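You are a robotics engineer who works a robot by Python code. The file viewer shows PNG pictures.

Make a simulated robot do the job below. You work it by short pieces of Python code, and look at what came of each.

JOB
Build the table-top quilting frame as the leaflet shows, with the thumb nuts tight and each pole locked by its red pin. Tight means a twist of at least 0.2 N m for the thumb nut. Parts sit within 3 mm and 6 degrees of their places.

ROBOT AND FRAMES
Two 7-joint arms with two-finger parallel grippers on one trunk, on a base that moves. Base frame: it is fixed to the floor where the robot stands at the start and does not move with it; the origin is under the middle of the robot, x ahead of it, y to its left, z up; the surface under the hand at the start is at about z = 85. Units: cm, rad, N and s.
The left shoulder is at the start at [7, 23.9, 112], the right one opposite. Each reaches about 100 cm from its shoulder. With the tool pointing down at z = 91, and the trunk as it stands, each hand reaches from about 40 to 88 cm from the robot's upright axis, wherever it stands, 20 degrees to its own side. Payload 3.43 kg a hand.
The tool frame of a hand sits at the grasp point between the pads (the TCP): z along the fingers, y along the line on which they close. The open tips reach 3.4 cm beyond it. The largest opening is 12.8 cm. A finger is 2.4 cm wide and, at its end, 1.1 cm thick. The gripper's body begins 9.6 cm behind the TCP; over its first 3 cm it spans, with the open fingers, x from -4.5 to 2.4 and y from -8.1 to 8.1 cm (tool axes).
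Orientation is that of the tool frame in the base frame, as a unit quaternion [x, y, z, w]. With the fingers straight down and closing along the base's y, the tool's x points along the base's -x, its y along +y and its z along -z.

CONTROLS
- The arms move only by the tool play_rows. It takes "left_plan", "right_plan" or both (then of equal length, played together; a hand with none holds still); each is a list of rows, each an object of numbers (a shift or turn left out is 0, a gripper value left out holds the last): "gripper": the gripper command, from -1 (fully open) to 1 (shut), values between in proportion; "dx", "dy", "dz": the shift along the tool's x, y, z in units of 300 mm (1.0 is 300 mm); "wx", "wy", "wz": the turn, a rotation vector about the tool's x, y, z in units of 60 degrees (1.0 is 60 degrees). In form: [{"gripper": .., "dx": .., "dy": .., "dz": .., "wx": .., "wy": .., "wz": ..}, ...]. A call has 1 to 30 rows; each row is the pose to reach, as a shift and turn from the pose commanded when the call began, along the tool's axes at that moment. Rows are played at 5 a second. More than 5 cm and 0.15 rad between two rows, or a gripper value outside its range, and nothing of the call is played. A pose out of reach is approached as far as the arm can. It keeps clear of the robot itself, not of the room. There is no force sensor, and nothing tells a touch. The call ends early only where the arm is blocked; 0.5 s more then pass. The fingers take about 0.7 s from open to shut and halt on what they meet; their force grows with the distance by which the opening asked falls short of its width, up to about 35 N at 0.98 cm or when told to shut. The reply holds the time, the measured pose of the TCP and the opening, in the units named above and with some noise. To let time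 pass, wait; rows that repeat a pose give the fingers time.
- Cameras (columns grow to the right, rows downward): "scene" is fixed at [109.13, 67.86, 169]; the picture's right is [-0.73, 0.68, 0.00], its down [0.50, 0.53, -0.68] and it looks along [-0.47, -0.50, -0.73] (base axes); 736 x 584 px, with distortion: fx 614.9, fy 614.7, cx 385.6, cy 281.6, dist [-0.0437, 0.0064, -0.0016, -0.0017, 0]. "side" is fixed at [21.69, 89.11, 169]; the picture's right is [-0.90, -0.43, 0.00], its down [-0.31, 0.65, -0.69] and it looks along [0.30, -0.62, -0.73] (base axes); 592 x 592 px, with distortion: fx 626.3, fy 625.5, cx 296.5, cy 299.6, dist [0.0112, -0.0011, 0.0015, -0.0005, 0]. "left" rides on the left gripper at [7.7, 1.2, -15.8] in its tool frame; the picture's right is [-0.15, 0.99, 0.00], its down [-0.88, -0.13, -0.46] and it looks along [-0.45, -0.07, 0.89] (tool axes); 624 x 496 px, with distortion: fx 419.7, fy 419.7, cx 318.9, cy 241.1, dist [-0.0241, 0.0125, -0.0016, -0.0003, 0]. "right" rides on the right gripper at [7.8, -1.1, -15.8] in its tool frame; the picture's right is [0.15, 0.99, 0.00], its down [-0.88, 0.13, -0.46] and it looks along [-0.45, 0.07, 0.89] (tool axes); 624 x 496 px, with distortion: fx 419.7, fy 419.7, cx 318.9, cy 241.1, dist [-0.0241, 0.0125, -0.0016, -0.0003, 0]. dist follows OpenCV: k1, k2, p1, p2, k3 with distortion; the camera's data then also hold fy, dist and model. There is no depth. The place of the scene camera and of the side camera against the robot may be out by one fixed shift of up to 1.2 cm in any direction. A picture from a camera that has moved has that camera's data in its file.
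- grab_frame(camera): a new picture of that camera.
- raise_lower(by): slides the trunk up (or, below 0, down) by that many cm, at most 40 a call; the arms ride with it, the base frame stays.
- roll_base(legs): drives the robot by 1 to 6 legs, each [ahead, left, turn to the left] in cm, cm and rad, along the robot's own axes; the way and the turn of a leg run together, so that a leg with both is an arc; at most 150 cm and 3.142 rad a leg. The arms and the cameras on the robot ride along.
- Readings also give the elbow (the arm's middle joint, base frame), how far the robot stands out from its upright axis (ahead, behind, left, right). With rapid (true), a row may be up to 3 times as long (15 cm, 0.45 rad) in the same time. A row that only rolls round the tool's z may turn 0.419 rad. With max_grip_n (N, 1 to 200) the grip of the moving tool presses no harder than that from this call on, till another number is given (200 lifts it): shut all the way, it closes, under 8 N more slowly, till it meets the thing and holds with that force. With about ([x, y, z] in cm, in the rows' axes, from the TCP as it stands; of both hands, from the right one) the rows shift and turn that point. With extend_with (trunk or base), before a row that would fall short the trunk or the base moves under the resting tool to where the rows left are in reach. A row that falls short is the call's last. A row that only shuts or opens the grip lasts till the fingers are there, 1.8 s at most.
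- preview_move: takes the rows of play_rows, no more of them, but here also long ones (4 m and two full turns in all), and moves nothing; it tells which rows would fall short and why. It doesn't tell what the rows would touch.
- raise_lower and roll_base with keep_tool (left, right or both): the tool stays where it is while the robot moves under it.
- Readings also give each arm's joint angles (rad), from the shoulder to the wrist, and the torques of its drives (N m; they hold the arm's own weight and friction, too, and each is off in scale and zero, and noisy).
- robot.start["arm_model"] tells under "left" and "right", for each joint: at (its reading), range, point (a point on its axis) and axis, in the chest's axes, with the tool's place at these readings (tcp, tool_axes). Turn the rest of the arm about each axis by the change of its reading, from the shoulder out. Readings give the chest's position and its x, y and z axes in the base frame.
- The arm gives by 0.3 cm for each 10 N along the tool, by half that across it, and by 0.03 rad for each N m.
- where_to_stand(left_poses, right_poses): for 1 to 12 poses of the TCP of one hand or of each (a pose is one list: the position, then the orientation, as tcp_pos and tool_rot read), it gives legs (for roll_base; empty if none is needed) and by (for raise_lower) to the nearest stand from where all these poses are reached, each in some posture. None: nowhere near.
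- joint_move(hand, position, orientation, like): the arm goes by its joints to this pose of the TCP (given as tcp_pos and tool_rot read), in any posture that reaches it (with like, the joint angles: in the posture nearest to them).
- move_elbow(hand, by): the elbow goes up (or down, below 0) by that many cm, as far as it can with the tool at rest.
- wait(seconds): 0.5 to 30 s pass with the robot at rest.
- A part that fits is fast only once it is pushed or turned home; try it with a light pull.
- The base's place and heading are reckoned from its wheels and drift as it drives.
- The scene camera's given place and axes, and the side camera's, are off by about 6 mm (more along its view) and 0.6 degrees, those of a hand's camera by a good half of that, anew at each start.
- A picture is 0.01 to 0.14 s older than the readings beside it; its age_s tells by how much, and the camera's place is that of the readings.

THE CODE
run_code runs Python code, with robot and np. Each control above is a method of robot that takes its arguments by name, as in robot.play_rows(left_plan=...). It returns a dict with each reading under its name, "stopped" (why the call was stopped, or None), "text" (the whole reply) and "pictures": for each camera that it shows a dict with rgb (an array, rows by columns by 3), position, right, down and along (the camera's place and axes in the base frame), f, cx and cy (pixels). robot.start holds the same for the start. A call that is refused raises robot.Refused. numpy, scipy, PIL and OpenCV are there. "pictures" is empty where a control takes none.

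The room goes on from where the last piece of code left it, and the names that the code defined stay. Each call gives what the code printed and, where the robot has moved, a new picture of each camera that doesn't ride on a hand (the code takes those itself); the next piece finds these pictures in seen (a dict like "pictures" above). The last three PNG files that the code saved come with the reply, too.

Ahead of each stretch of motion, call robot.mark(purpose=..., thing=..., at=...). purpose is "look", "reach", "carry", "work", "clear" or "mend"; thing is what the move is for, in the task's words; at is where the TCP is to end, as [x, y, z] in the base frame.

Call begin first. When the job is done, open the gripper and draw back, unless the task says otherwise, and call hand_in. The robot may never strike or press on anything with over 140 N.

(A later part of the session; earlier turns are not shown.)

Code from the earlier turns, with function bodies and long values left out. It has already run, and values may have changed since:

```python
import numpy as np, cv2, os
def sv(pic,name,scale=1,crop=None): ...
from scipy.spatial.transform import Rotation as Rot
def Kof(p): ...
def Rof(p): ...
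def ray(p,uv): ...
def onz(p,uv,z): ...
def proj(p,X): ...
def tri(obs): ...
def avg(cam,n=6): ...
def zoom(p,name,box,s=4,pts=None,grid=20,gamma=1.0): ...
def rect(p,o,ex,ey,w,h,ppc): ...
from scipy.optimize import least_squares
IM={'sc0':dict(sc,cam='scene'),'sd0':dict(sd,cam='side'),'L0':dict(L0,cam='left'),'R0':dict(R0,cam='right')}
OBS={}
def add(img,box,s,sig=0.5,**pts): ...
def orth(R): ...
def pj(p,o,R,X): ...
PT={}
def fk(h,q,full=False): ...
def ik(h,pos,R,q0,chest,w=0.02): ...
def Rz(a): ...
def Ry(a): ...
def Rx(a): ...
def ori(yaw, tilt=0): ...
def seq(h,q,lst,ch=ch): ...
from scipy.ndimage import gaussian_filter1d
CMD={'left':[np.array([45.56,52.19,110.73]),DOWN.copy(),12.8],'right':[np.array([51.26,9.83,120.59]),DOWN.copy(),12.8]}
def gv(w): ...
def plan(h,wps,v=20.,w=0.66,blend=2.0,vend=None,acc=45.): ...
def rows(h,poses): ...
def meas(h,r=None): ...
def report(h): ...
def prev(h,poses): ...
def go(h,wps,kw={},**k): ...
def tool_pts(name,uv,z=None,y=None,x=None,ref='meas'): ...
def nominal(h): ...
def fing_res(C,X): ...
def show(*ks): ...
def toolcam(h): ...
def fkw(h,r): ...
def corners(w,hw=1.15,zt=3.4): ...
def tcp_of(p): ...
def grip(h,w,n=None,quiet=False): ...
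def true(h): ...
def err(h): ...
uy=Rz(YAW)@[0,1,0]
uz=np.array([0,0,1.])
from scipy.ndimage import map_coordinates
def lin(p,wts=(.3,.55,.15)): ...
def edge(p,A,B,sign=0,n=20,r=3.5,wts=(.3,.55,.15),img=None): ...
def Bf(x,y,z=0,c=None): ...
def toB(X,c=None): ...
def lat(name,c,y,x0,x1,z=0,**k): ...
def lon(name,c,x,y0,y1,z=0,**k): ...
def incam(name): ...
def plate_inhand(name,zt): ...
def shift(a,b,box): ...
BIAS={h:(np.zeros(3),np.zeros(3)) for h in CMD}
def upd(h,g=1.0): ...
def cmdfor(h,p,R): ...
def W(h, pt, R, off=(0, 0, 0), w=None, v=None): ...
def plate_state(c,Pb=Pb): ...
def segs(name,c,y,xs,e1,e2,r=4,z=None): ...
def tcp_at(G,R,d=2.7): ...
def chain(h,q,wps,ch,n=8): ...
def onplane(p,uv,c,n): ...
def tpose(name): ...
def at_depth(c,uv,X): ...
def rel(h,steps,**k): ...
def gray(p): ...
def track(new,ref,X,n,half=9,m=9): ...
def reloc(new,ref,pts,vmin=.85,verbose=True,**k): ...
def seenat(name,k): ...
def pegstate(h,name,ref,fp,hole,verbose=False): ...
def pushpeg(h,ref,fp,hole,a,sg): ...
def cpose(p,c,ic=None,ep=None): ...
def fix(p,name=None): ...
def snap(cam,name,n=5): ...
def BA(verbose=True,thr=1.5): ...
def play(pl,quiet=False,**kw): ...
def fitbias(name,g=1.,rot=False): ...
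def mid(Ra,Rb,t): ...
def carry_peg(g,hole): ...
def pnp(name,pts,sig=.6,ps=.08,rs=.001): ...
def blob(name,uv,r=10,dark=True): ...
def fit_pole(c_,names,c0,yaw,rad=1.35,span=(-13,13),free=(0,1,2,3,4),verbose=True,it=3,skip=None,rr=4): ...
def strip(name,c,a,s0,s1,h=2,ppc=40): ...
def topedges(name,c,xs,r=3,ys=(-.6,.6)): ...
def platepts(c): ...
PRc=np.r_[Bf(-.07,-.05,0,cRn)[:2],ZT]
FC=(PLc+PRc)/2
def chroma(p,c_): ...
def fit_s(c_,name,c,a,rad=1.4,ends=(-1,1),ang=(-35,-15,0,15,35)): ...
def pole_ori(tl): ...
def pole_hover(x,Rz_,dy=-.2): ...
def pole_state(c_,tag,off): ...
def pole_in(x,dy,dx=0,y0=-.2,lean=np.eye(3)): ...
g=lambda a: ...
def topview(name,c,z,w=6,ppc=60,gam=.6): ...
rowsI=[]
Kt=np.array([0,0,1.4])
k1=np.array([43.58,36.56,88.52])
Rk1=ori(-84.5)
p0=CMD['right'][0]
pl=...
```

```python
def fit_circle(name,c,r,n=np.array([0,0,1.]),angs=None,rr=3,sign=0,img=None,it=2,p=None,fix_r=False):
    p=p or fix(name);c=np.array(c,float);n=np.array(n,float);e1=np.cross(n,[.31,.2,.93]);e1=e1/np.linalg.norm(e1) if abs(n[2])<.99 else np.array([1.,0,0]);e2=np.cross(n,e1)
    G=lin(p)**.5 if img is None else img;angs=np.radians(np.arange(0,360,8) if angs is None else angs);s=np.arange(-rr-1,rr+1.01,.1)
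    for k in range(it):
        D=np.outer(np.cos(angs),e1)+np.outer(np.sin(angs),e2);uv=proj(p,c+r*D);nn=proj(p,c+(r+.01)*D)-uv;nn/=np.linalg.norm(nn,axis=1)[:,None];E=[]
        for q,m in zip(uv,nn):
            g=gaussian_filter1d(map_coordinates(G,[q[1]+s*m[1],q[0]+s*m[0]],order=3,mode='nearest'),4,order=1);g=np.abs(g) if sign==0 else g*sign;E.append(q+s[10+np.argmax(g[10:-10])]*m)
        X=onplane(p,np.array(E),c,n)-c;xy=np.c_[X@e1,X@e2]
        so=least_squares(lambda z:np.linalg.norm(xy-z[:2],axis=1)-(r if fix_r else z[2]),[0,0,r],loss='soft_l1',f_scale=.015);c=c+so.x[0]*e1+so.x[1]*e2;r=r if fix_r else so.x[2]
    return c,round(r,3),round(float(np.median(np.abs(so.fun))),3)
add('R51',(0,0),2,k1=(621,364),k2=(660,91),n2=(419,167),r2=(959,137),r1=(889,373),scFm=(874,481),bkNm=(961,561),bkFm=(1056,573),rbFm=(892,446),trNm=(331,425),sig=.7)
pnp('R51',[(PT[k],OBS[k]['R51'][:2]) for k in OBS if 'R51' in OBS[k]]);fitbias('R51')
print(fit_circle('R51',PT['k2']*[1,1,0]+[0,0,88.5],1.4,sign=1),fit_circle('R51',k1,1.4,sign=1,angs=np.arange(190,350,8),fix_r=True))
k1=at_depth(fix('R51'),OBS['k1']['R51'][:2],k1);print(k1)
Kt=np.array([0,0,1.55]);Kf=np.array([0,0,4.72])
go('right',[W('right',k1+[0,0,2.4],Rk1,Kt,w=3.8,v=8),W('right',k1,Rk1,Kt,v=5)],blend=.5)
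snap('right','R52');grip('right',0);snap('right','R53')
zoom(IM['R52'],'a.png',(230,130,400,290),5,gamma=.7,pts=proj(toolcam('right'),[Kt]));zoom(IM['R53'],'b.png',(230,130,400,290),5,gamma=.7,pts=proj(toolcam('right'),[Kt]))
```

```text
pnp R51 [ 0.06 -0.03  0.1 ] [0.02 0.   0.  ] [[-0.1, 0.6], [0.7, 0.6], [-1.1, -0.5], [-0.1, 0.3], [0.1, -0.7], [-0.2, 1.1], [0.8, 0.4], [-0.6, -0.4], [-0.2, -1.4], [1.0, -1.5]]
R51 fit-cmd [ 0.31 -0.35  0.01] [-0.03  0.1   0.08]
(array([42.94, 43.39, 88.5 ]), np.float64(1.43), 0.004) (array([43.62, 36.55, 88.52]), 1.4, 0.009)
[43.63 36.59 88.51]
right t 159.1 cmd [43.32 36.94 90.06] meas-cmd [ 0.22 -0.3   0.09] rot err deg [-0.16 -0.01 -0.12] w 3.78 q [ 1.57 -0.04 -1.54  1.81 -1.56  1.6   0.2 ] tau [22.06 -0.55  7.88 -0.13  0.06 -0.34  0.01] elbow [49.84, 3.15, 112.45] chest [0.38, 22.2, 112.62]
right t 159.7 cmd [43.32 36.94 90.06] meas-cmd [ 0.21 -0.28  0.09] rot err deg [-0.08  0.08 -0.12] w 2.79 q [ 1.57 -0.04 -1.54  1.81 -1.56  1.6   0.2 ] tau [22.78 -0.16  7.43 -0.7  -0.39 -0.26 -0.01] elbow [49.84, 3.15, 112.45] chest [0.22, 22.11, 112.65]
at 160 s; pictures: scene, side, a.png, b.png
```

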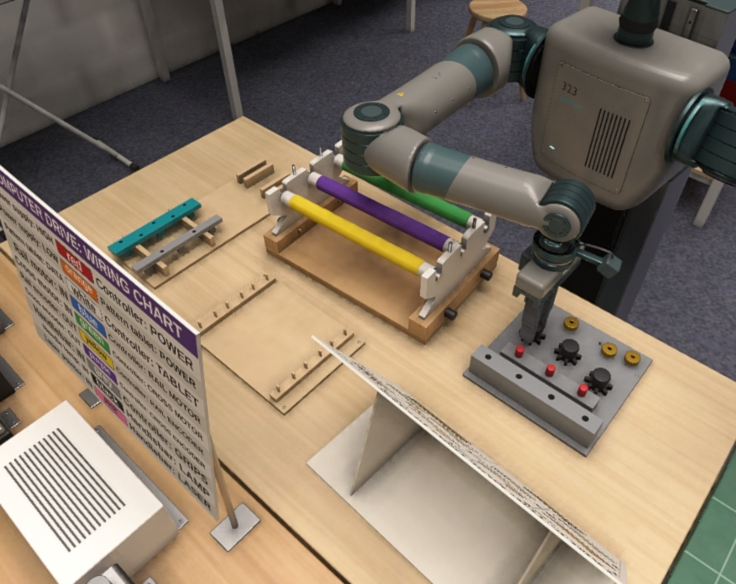

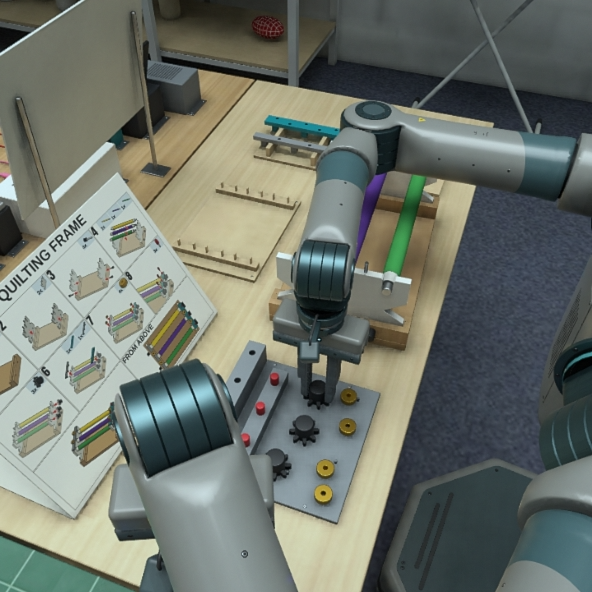

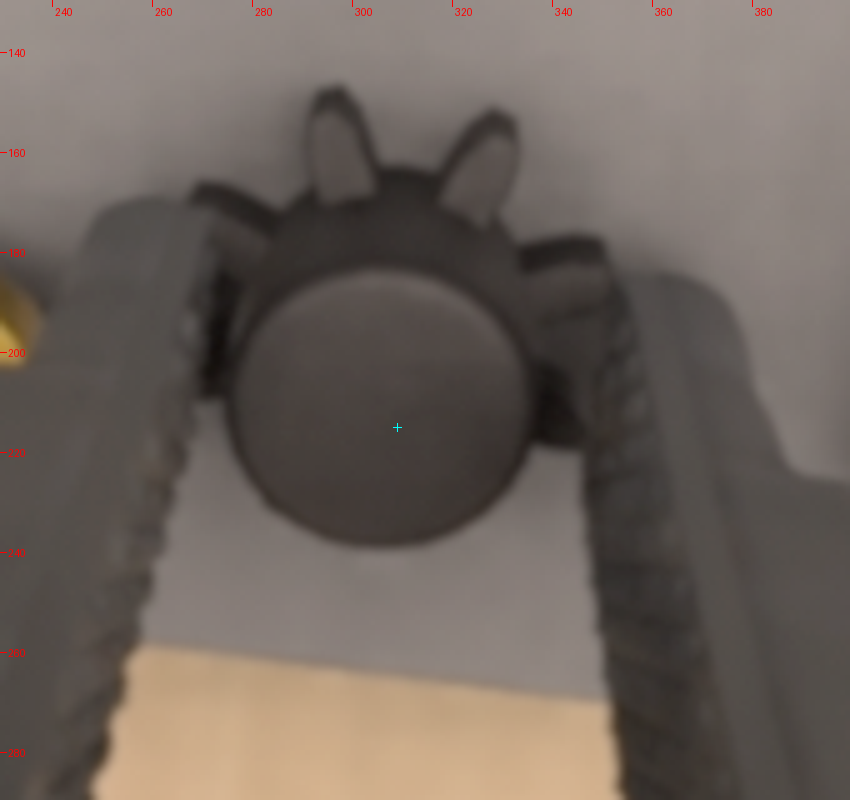

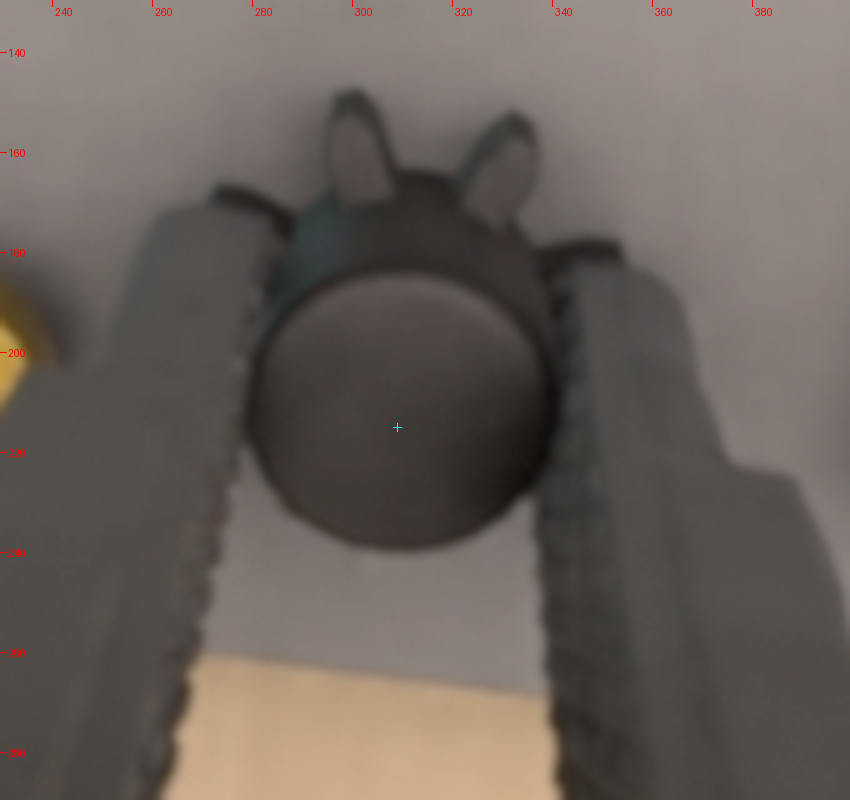

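```python
reloc('R53','R51',[(PT[k],uz) for k in('k2','n2','r2','r1','scFm','bkNm','trNm','rbFm')],vmin=.8);t=tpose('R53');kz=((k1-t[0])@t[1]);print('knob top in tool',kz)
RK=ori(9.25-90,-90)
def spig(x):return Bf(x,-19.55,-2.4,FC)
def carry_knob(Rk,x,d=5.5):
    p0=CMD['right'][0]
    return plan('right',[(p0+[0,0,3],None,0,7),(np.r_[p0[:2]+[0,-3],110.5],Rk),W('right',Bf(x*.6,8,6.5,FC),mid(Rk,RK,.15),Kf),W('right',Bf(x,-20,6,FC),mid(Rk,RK,.72),Kf),W('right',Bf(0,-d-.5,1.5,spig(x)),RK,Kf),W('right',Bf(0,-d,0,spig(x)),RK,Kf,v=7)],blend=1.4)
BIAS['right']=(np.array([.38,-.6,-.1]),np.zeros(3))
robot.mark(purpose='carry',thing='ratchet wheel',at=list(map(float,Bf(0,-3.2,0,spig(7.5)))))
pl=carry_knob(Rk1,7.5);print(np.array([toB(p+R@Kf,FC) for p,R,_ in pl]).round(1).tolist())
play({'right':pl});snap('right','R54');snap('scene','sc54');snap('side','sd54')
zoom(IM['R54'],'a.png',(100,0,624,300),2.4,pts=proj(fix('R54'),[spig(x) for x in(-7.5,0,7.5)]+platepts(PRc)),gamma=.8)
```

```text
reloc R53 7 pts; corr [ 0.07 -0.06 -0.07] [ 0.01 -0.02  0.02] res [[0.0, 0.4], [2.3, -1.7], [0.3, -0.0], [-0.2, 0.2], [-0.4, -0.1], [0.1, -0.1], [-0.6, 0.2]]
knob top in tool [ 0.05 -0.15  1.7 ]
[[-0.8, 33.4, -13.3], [-0.8, 33.3, -11.9], [-0.9, 33.1, -10.1], [-1.0, 32.6, -6.8], [-1.1, 31.9, -2.9], [-1.2, 31.3, 0.9], [-1.3, 30.5, 4.6], [-0.7, 27.9, 6.0], [0.2, 24.4, 6.1], [1.1, 20.7, 6.2], [2.1, 17.1, 6.3], [3.0, 13.5, 6.4], [3.9, 9.9, 6.5], [4.5, 6.5, 6.4], [4.9, 3.1, 6.2], [5.2, -0.3, 6.1], [5.6, -3.8, 6.0], [6.0, -7.2, 6.0], [6.3, -10.7, 6.0], [6.7, -14.3, 6.0], [7.1, -17.8, 6.0], [7.2, -20.2, 4.9], [7.2, -21.8, 2.8], [7.2, -23.4, 0.9], [7.2, -24.3, -0.5], [7.2, -24.5, -1.6], [7.2, -24.4, -2.3]]
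Traceback (most recent call last):
  File "code77", line 11, in <module>
    play({'right':pl});snap('right','R54');snap('scene','sc54');snap('side','sd54')
    ~~~~^^^^^^^^^^^^^^
  File "code55", line 59, in play
    if 'every row is in reach' not in pv['text']:raise RuntimeError(pv['text'])
                                                 ^^^^^^^^^^^^^^^^^^^^^^^^^^^^^^
RuntimeError: right hand would fall short: row 26, 27 (row 26: joint 6 at its end (1 is at the shoulder); short by 0.8 cm and 0.017 rad; the last pose is in reach with the trunk moved by -5.0 cm; with extend_with the robot looks for a place from which the rows are in reach)
at 160 s; pictures: scene, side
```

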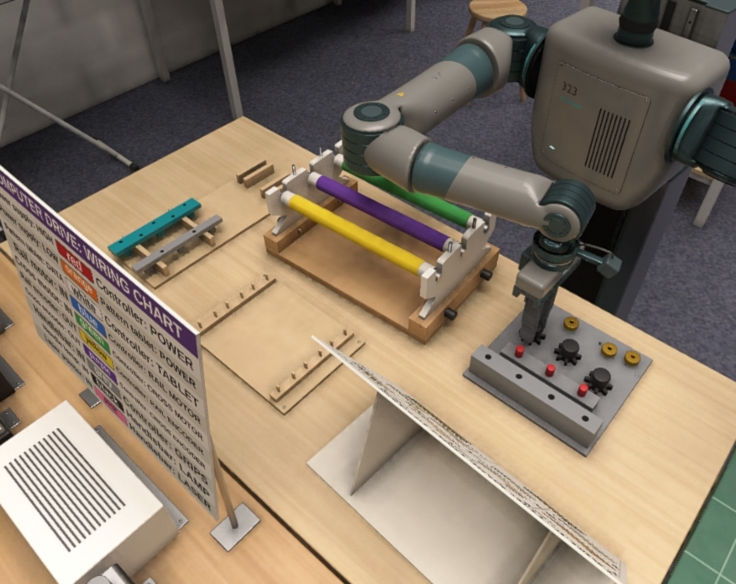

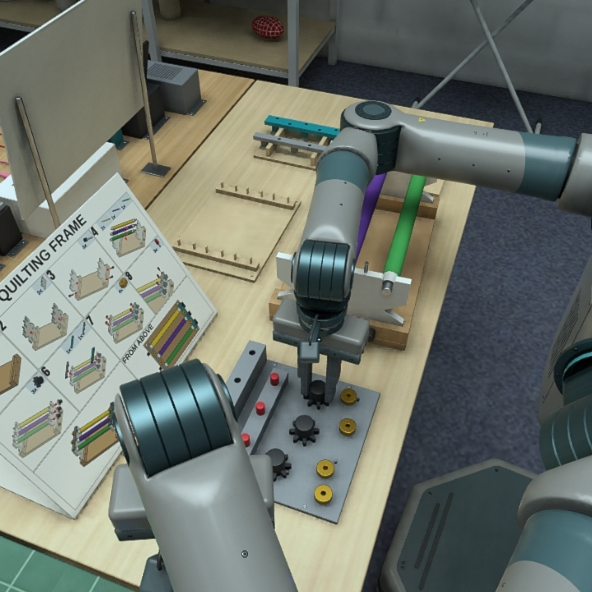

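```python
for d in(3,2):
    print(d,robot.preview_move(right_plan=rows('right',carry_knob(Rk1,7.5,d)))['text'])
Kf=np.array([0.05,0,4.87])
robot.mark(purpose='carry',thing='ratchet wheel',at=list(map(float,Bf(0,-3.4,0,spig(-7.5)))))
pl=carry_knob(Rk1,-7.5)
play({'right':pl});snap('right','R54');snap('scene','sc54');snap('side','sd54')
zoom(IM['R54'],'a.png',(100,0,624,300),2.4,pts=proj(fix('R54'),[spig(x) for x in(-7.5,0,7.5)]+platepts(PRc)),gamma=.8)
```

```text
3 every row is in reach
2 every row is in reach
right t 166.4 cmd [ 46.64 -26.01  97.45] meas-cmd [ 0.26 -0.16 -0.08] rot err deg [-0.12  0.1   0.27] w 2.79 q [ 0.75  1.31 -0.91  1.25 -0.19  1.84 -1.76] tau [14.53 21.59  9.2   0.92  1.19 -0.03  0.02] elbow [17.97, -42.4, 104.21] chest [0.35, 21.88, 112.48]
at 166 s; pictures: scene, side, a.png
```

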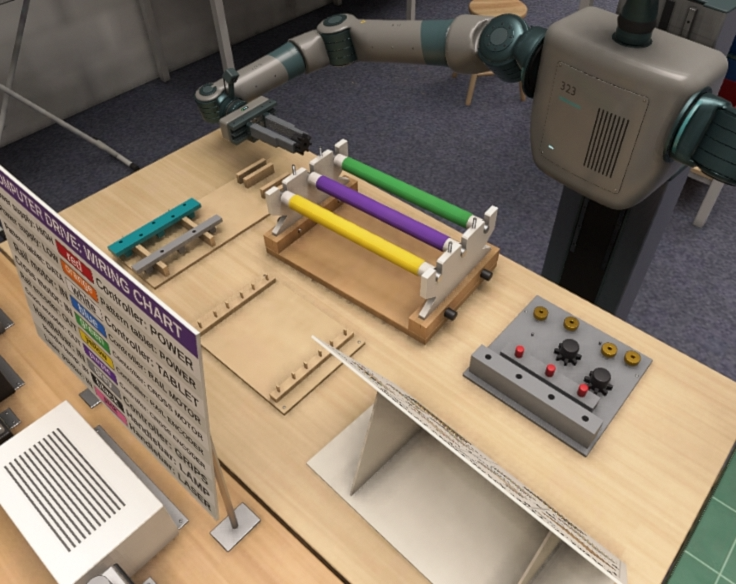

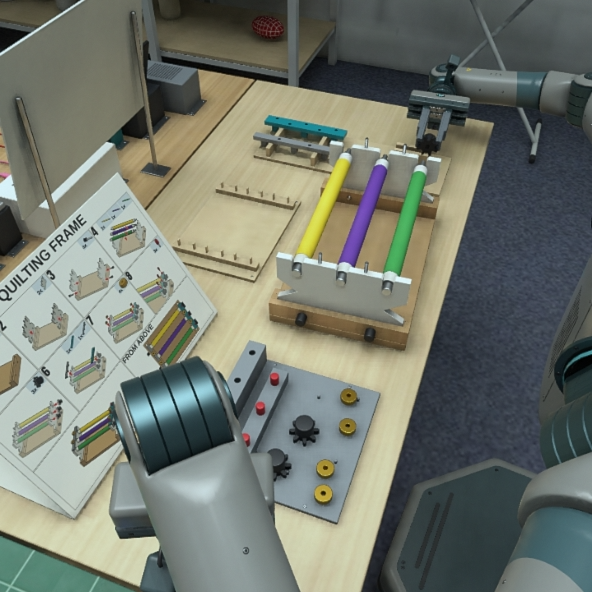

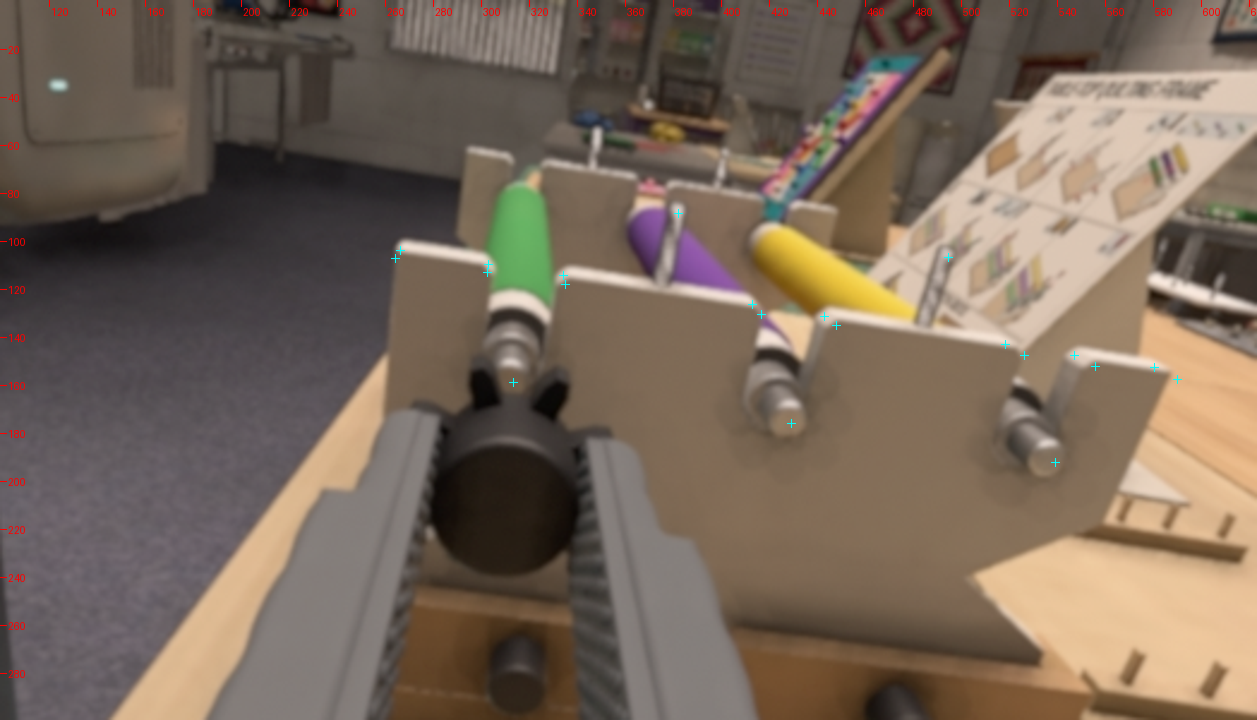

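```python
zoom(IM['R54'],'a.png',(255,80,445,245),6.5,gamma=.65,grid=10)
zoom(IM['R54'],'b.png',(400,85,600,290),6,gamma=.8,grid=10)
zoom(IM['sd54'],'c.png',(405,120,455,170),16,gamma=.5,grid=10)
```

```text
at 166 s; pictures: a.png, b.png, c.png
```

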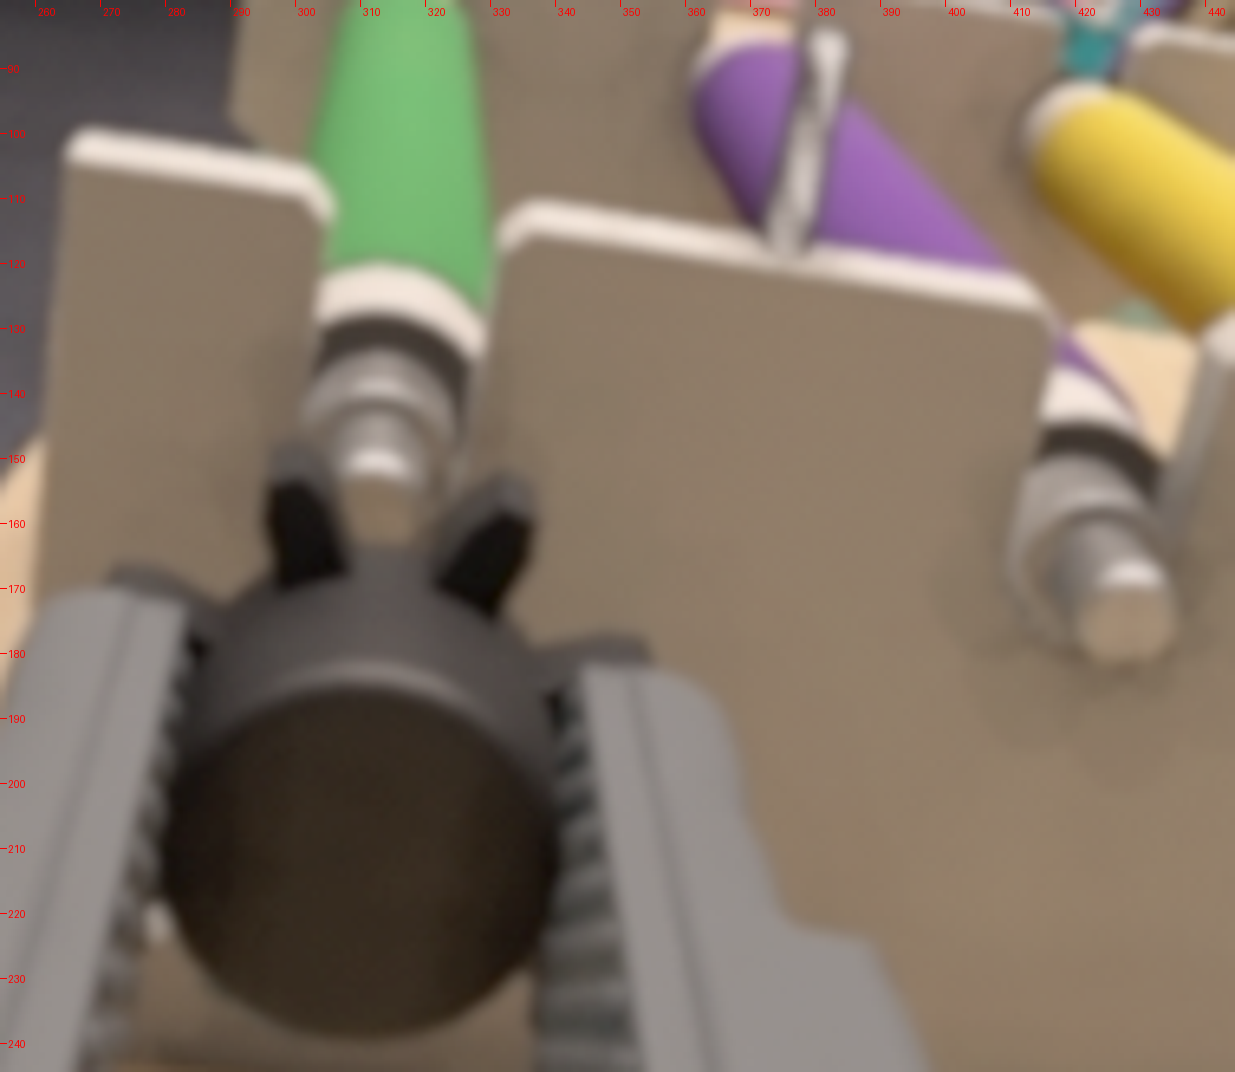

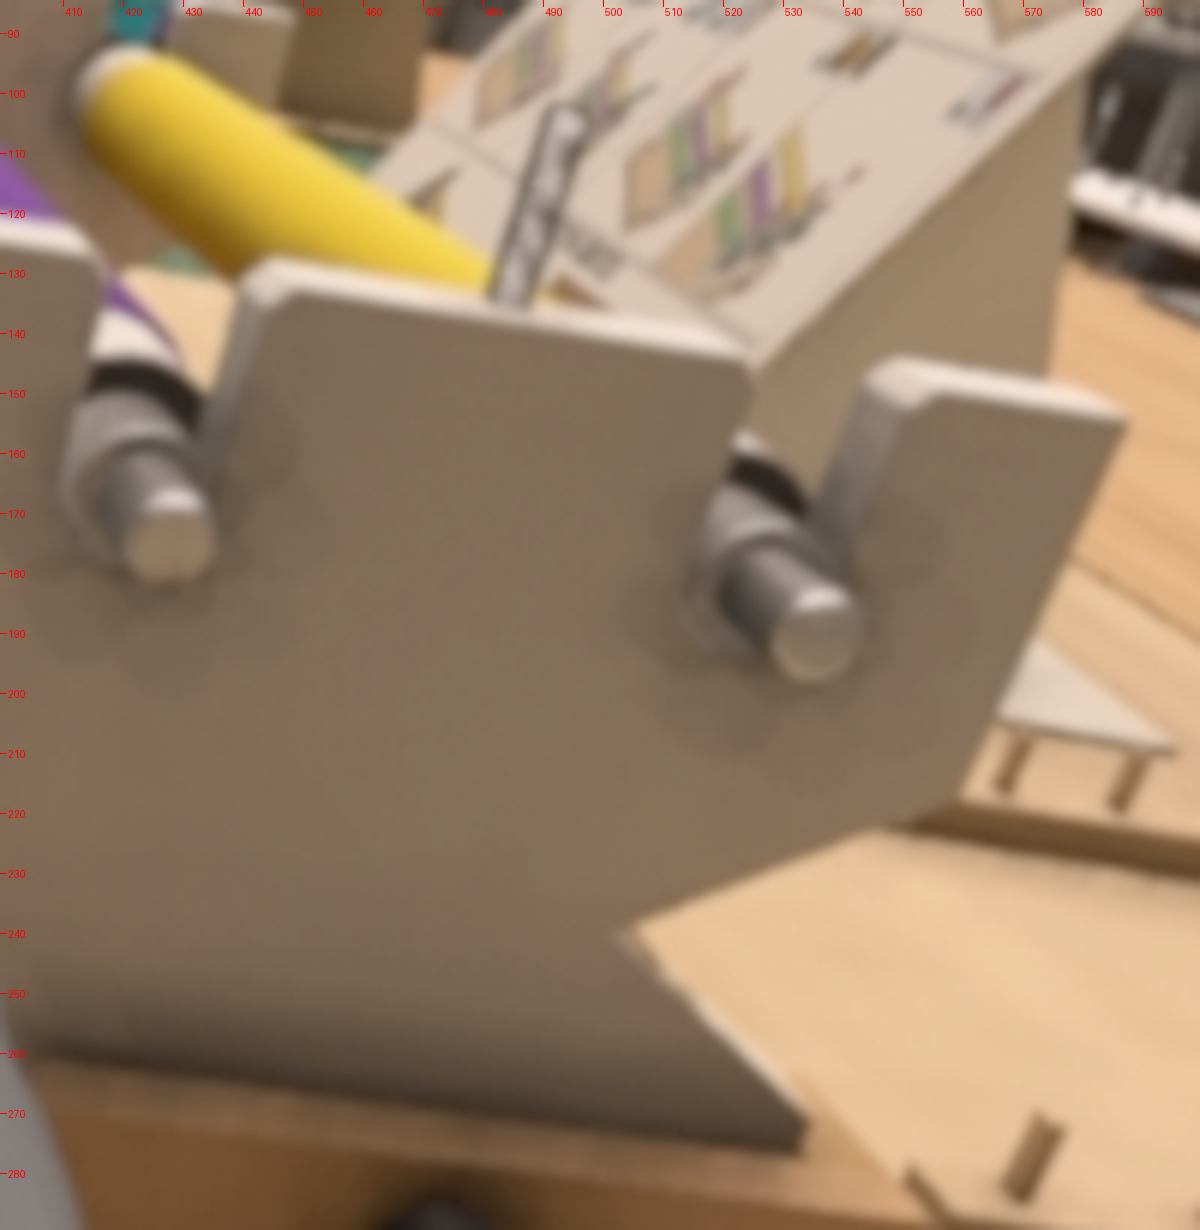

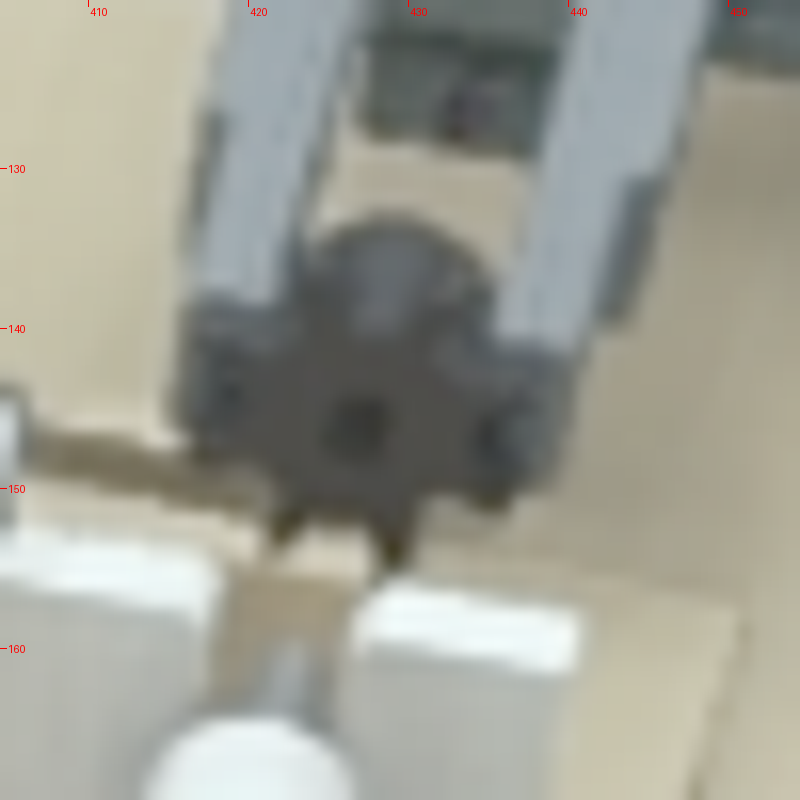

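```python
SPG={-7.5:(312.6,158.8),0:(427.6,175.2),7.5:(535.1,191.5)}
pts=[(Bf(-11,-.6,0,PRc),(264.6,104.0)),(Bf(11,-.6,0,PRc),(587.5,155.0)),(Bf(-6.45,-.6,0,PRc),(335.8,114.8)),(Bf(1.05,-.6,0,PRc),(448.0,133.2)),(Bf(8.55,-.6,0,PRc),(555.3,150.2))]
pnp('R54',pts+[(spig(x),uv) for x,uv in SPG.items()],.6,.25,.0015)
SP={}
for x,uv in SPG.items():
    SP[x]=onplane(fix('R54'),uv,spig(x)+.05*uy,uy);print(x,toB(SP[x],FC))
def knob_inhand(name,zt=1.7):
    p=incam(name);A=np.r_[np.arange(110,251,5)]
    c0,r,e=fit_circle(name,(.05,0,zt),1.42,angs=A,p=p,sign=1,rr=4,it=3)
    c1,r1,e1=fit_circle(name,(.05,0,zt),1.42,angs=A,p=p,sign=1,rr=4,it=3,fix_r=True)
    E=edge(p,(1.47,-.12,zt+3.17),(1.47,.12,zt+3.17),n=4,r=4,img=lin(p)**.5);b=onz(p,E,zt+3.17)
    print(name,'near rim',c0,r,e,'| fixed r',c1,'| far rim x',(b[:,0]-1.42).round(3));return c1,b[:,0].mean()-1.42
for n in('R53','R54'):c1,xf=knob_inhand(n)
t=tpose('R54');print('fit-cmd',t[0]-CMD['right'][0],np.degrees(Rot.from_matrix(t[1]@RK.T).as_rotvec()))
Kf=np.array([(c1[0]+xf)/2,c1[1],4.87]);a=toB(t[0]+t[1]@Kf,SP[-7.5]);print(Kf,'face vs spigot',a)
p=incam('R54');ang=np.radians(np.arange(0,360,15))
zoom(IM['R54'],'a.png',(255,135,365,245),8,gamma=.6,grid=10,pts=np.r_[proj(p,np.c_[c1[0]+1.42*np.cos(ang),c1[1]+1.42*np.sin(ang),0*ang+1.7]),proj(p,[(Kf[0]+2.2*np.cos(q),Kf[1]+2.2*np.sin(q),z) for q in np.radians([-67.5,-22.5,22.5,67.5]) for z in(4.0,4.87)])])
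```

```text
pnp R54 [ 0.01  0.17 -0.16] [-0.02  0.03 -0.05] [[-0.4, 1.0], [0.9, 0.7], [-1.2, 1.1], [-1.1, 0.2], [-1.0, 0.1], [0.7, -2.1], [0.5, -1.5], [2.7, -1.4]]
-7.5 [ -7.53 -19.5   -2.55]
0 [  0.01 -19.5   -2.52]
7.5 [  7.39 -19.5   -2.54]
R53 near rim [0.07 0.01 1.7 ] 1.397 0.005 | fixed r [0.09 0.01 1.7 ] | far rim x [-0.02 -0.02 -0.01 -0.02]
R54 near rim [0.11 0.02 1.7 ] 1.417 0.005 | fixed r [0.12 0.02 1.7 ] | far rim x [-0.01 -0.    0.01  0.01]
fit-cmd [ 0.34 -0.66 -0.21] [-0.25  0.03  0.13]
[0.06 0.02 4.87] face vs spigot [-0.02 -5.6   0.04]
at 166 s; pictures: a.png
```

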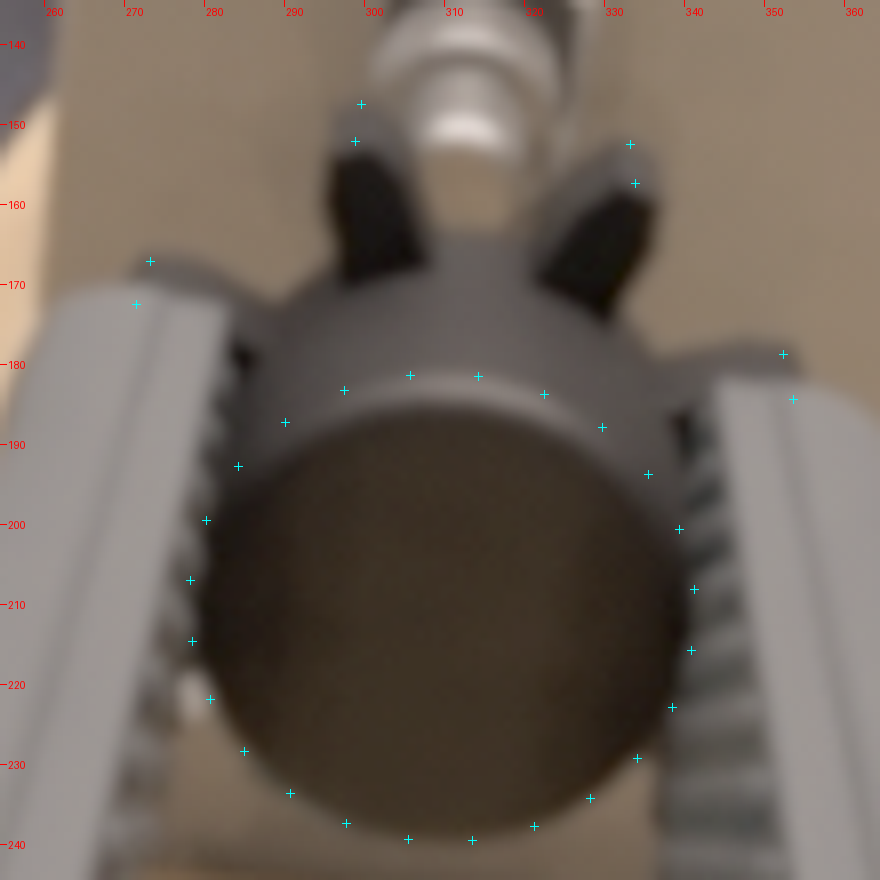

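```python
def platefeat(ref,uvs):return [(onplane(fix(ref),uv,Bf(0,-.6,0,PRc),uy),uy) for uv in uvs]
fpK=[(SP[0],uy),(SP[7.5],uy)]+platefeat('R54',[(264.6,104),(335.8,114.8),(448,133.2),(555.3,150.2),(587.5,155),(502,240.5),(533,276),(413,127.5),(523,145)])
def knobstate(name,ref,fp,sp,verbose=False,n=3):
    snap('right',name,n);reloc(name,ref,fp,verbose=verbose,vmin=.88);t=tpose(name)
    a=toB(t[0]+t[1]@Kf,sp);print(name,'face',a,'fit-cmd',toB(t[0]-CMD['right'][0],np.zeros(3)),'rot',np.degrees(Rot.from_matrix(t[1]@RK.T).as_rotvec()));return a
rel('right',[(-a[0],3,-a[2]-.02,7),(-a[0],-.4-a[1],-a[2]-.02,4)])
a=knobstate('R55','R54',fpK,SP[-7.5],True,5)
zoom(IM['R55'],'a.png',(100,0,624,300),2.4,pts=proj(fix('R55'),[x for x,_ in fpK]),gamma=.8)
snap('side','sd55');zoom(IM['sd55'],'c.png',(400,130,450,185),14,gamma=.5,grid=10)
```

```text
right t 168.0 cmd [ 45.82 -20.88  97.39] meas-cmd [ 0.34 -0.2  -0.18] rot err deg [ 0.06 -0.05  0.33] w 2.79 q [ 0.76  1.35 -0.97  1.45 -0.15  1.67 -1.79] tau [13.22 21.61  9.93  1.34  1.45 -0.04 -0.06] elbow [17.05, -42.91, 104.89] chest [0.31, 21.86, 112.26]
reloc R55 8 pts; corr [-0.04  0.24 -0.11] [-0.02 -0.01 -0.05] res [[0.1, -0.2], [0.1, 0.0], [-0.8, 0.0], [-0.1, 0.2], [0.4, 0.1], [-0.5, 0.4], [0.6, -0.3], [-0.0, -0.2]]
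R55 face [ 0.14 -0.49 -0.02] fit-cmd [ 0.36 -0.79 -0.24] rot [ 0.22 -0.23  0.04]
at 168 s; pictures: scene, side, a.png, c.png
```

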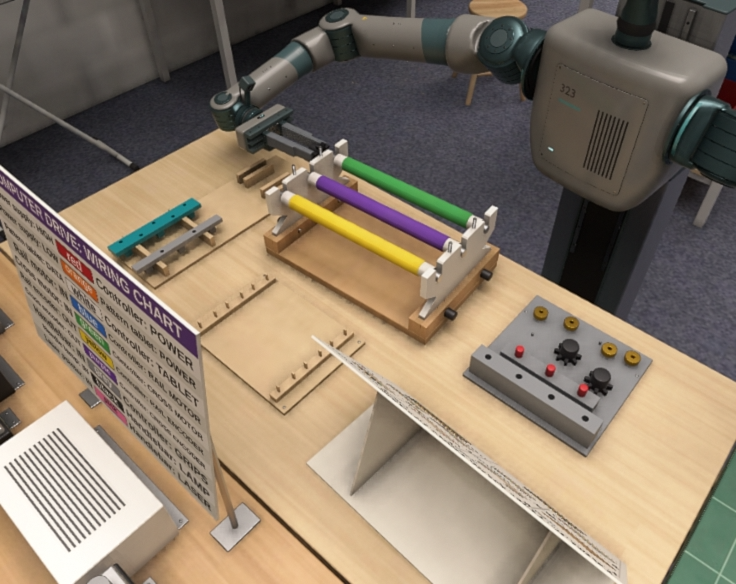

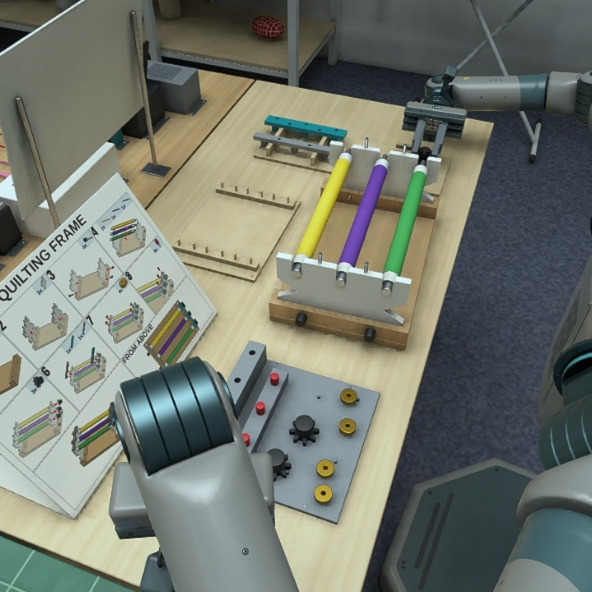

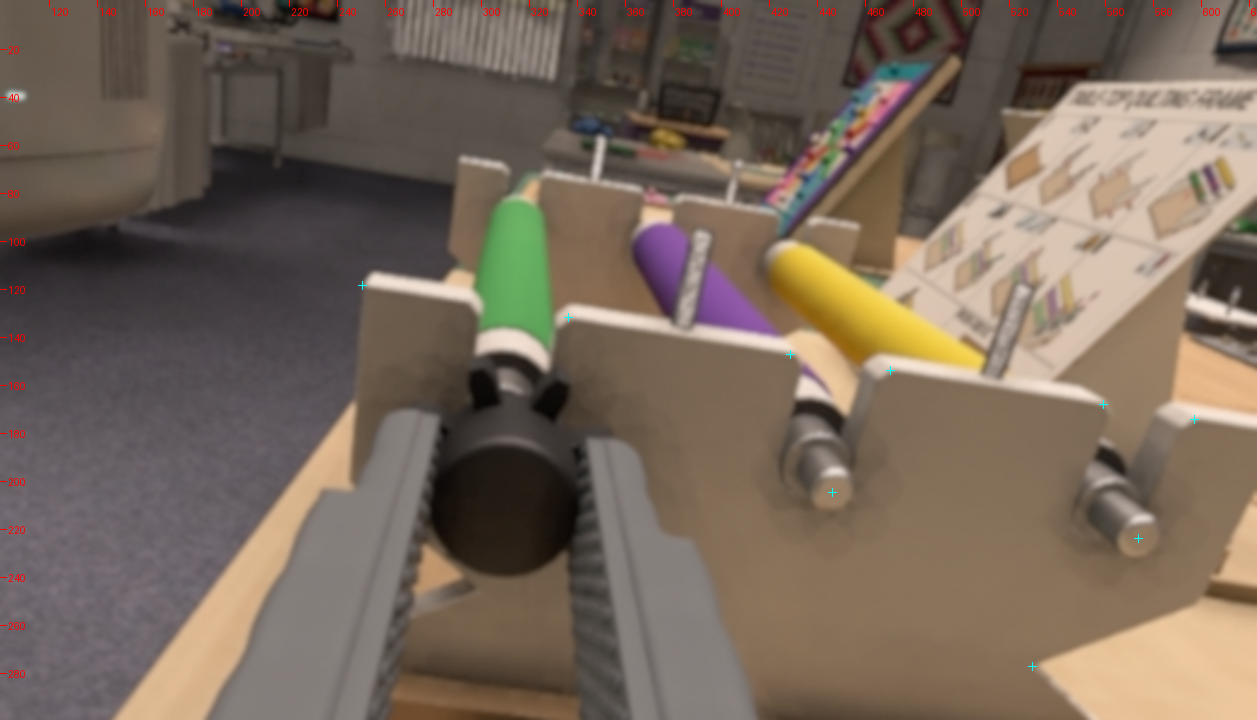

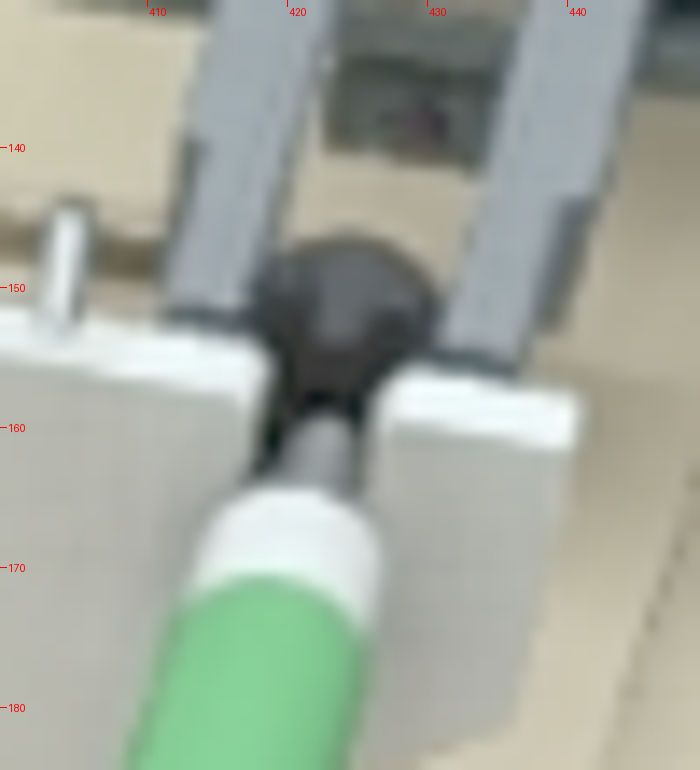

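```python
a=knobstate('R56','R54',fpK,SP[-7.5])
snap('scene','S60',3);snap('side','D60',3)
zoom(IM['R56'],'a.png',(0,0,624,496),2,gamma=.7)
zoom(IM['S60'],'b.png',(0,0,736,584),1.7)
zoom(IM['D60'],'c.png',(0,0,592,592),1.7)
report('right')
```

```text
R56 face [ 0.14 -0.49 -0.02] fit-cmd [ 0.36 -0.79 -0.24] rot [ 0.22 -0.23  0.04]
right t 168.0 cmd [ 45.82 -20.88  97.39] meas-cmd [ 0.34 -0.2  -0.18] rot err deg [ 0.06 -0.05  0.33] w 2.79 q [ 0.76  1.35 -0.97  1.45 -0.15  1.67 -1.79] tau [13.22 21.61  9.93  1.34  1.45 -0.04 -0.06] elbow [17.05, -42.91, 104.89] chest [0.31, 21.86, 112.26]
at 168 s; pictures: a.png, b.png, c.png
```

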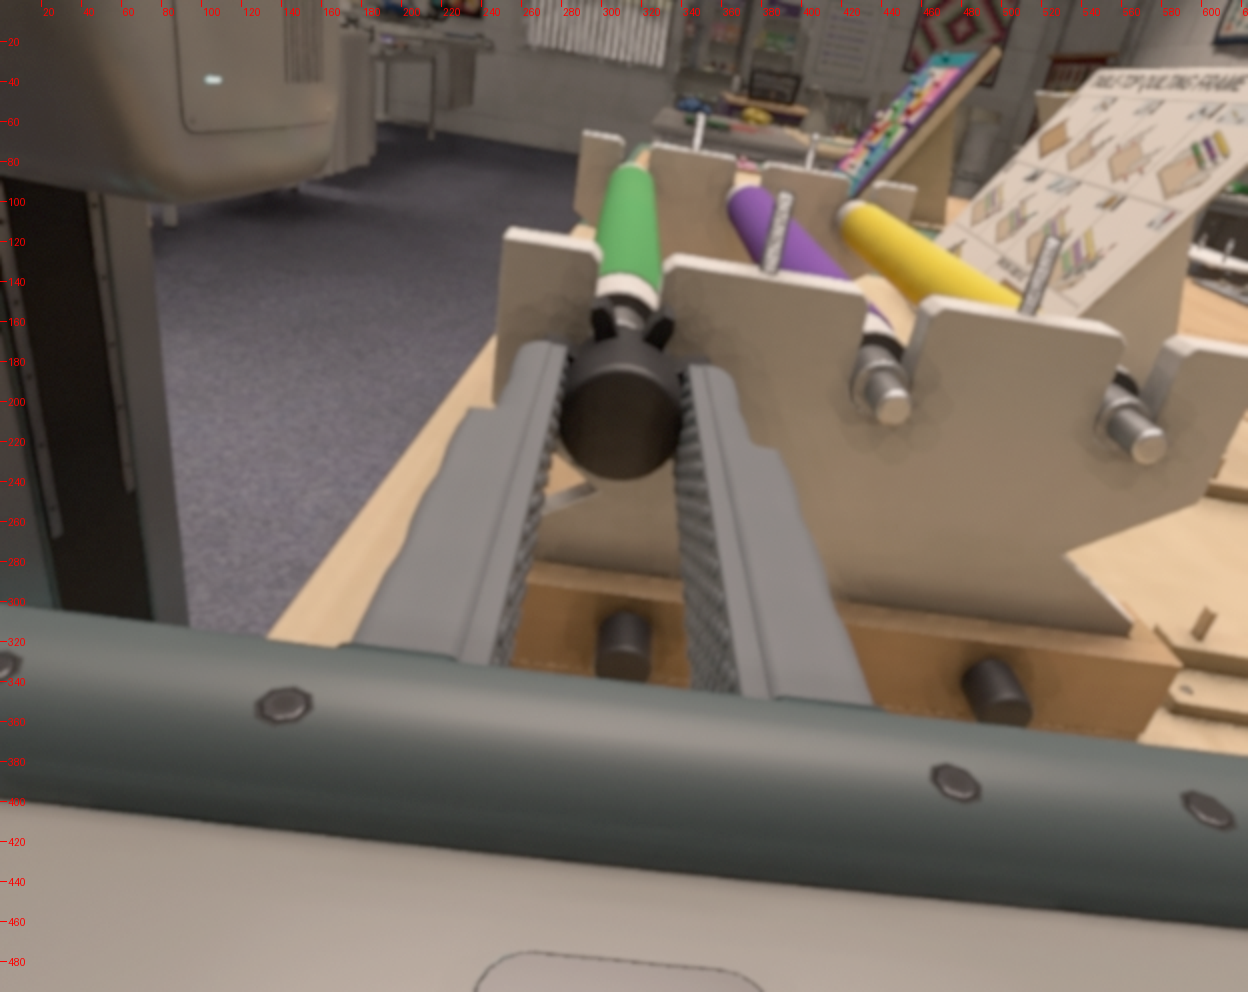

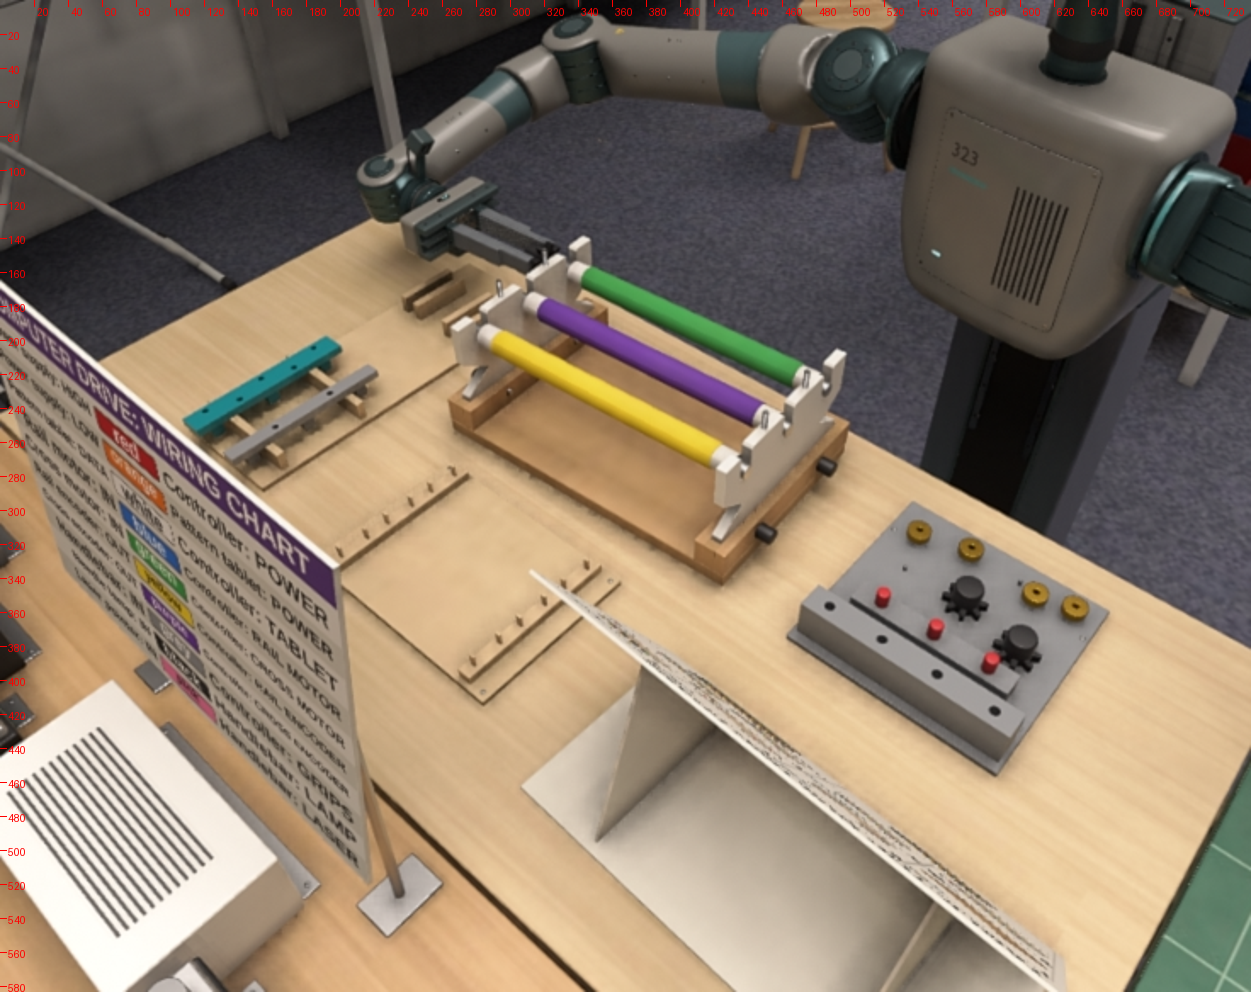

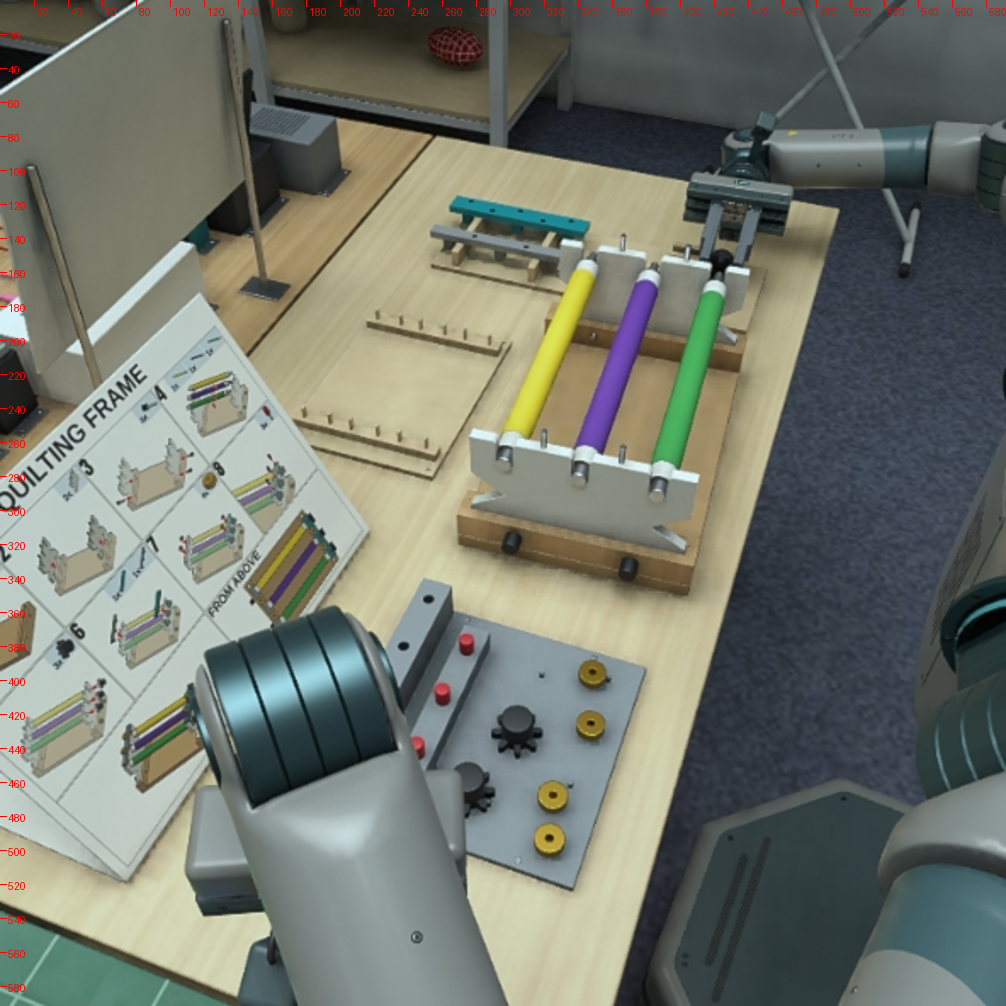

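```python
robot.mark(purpose='work',thing='ratchet wheel on the green pole',at=(CMD['right'][0]+2.0*uy).tolist())
rel('right',[(-.15,.2,0.02,2),(-.15,1.05,0.02,1.5)])
a=knobstate('R57','R54',fpK,SP[-7.5])
zoom(IM['R56'],'a.png',(240,60,480,280),4.5,gamma=.6)
zoom(IM['R57'],'b.png',(240,60,480,280),4.5,gamma=.6)
```

```text
right t 169.3 cmd [ 45.5  -19.87  97.41] meas-cmd [ 0.35 -0.15 -0.18] rot err deg [ 0.18 -0.04  0.22] w 2.79 q [ 0.75  1.36 -0.97  1.49 -0.15  1.64 -1.79] tau [12.49 21.65  9.35  1.39  1.26 -0.02 -0.09] elbow [16.84, -43.39, 104.97] chest [0.3, 21.85, 112.27]
R57 face [-0.05  0.52  0.03] fit-cmd [ 0.34 -0.84 -0.21] rot [ 0.18 -0.27  0.22]
at 169 s; pictures: scene, side, a.png, b.png
```

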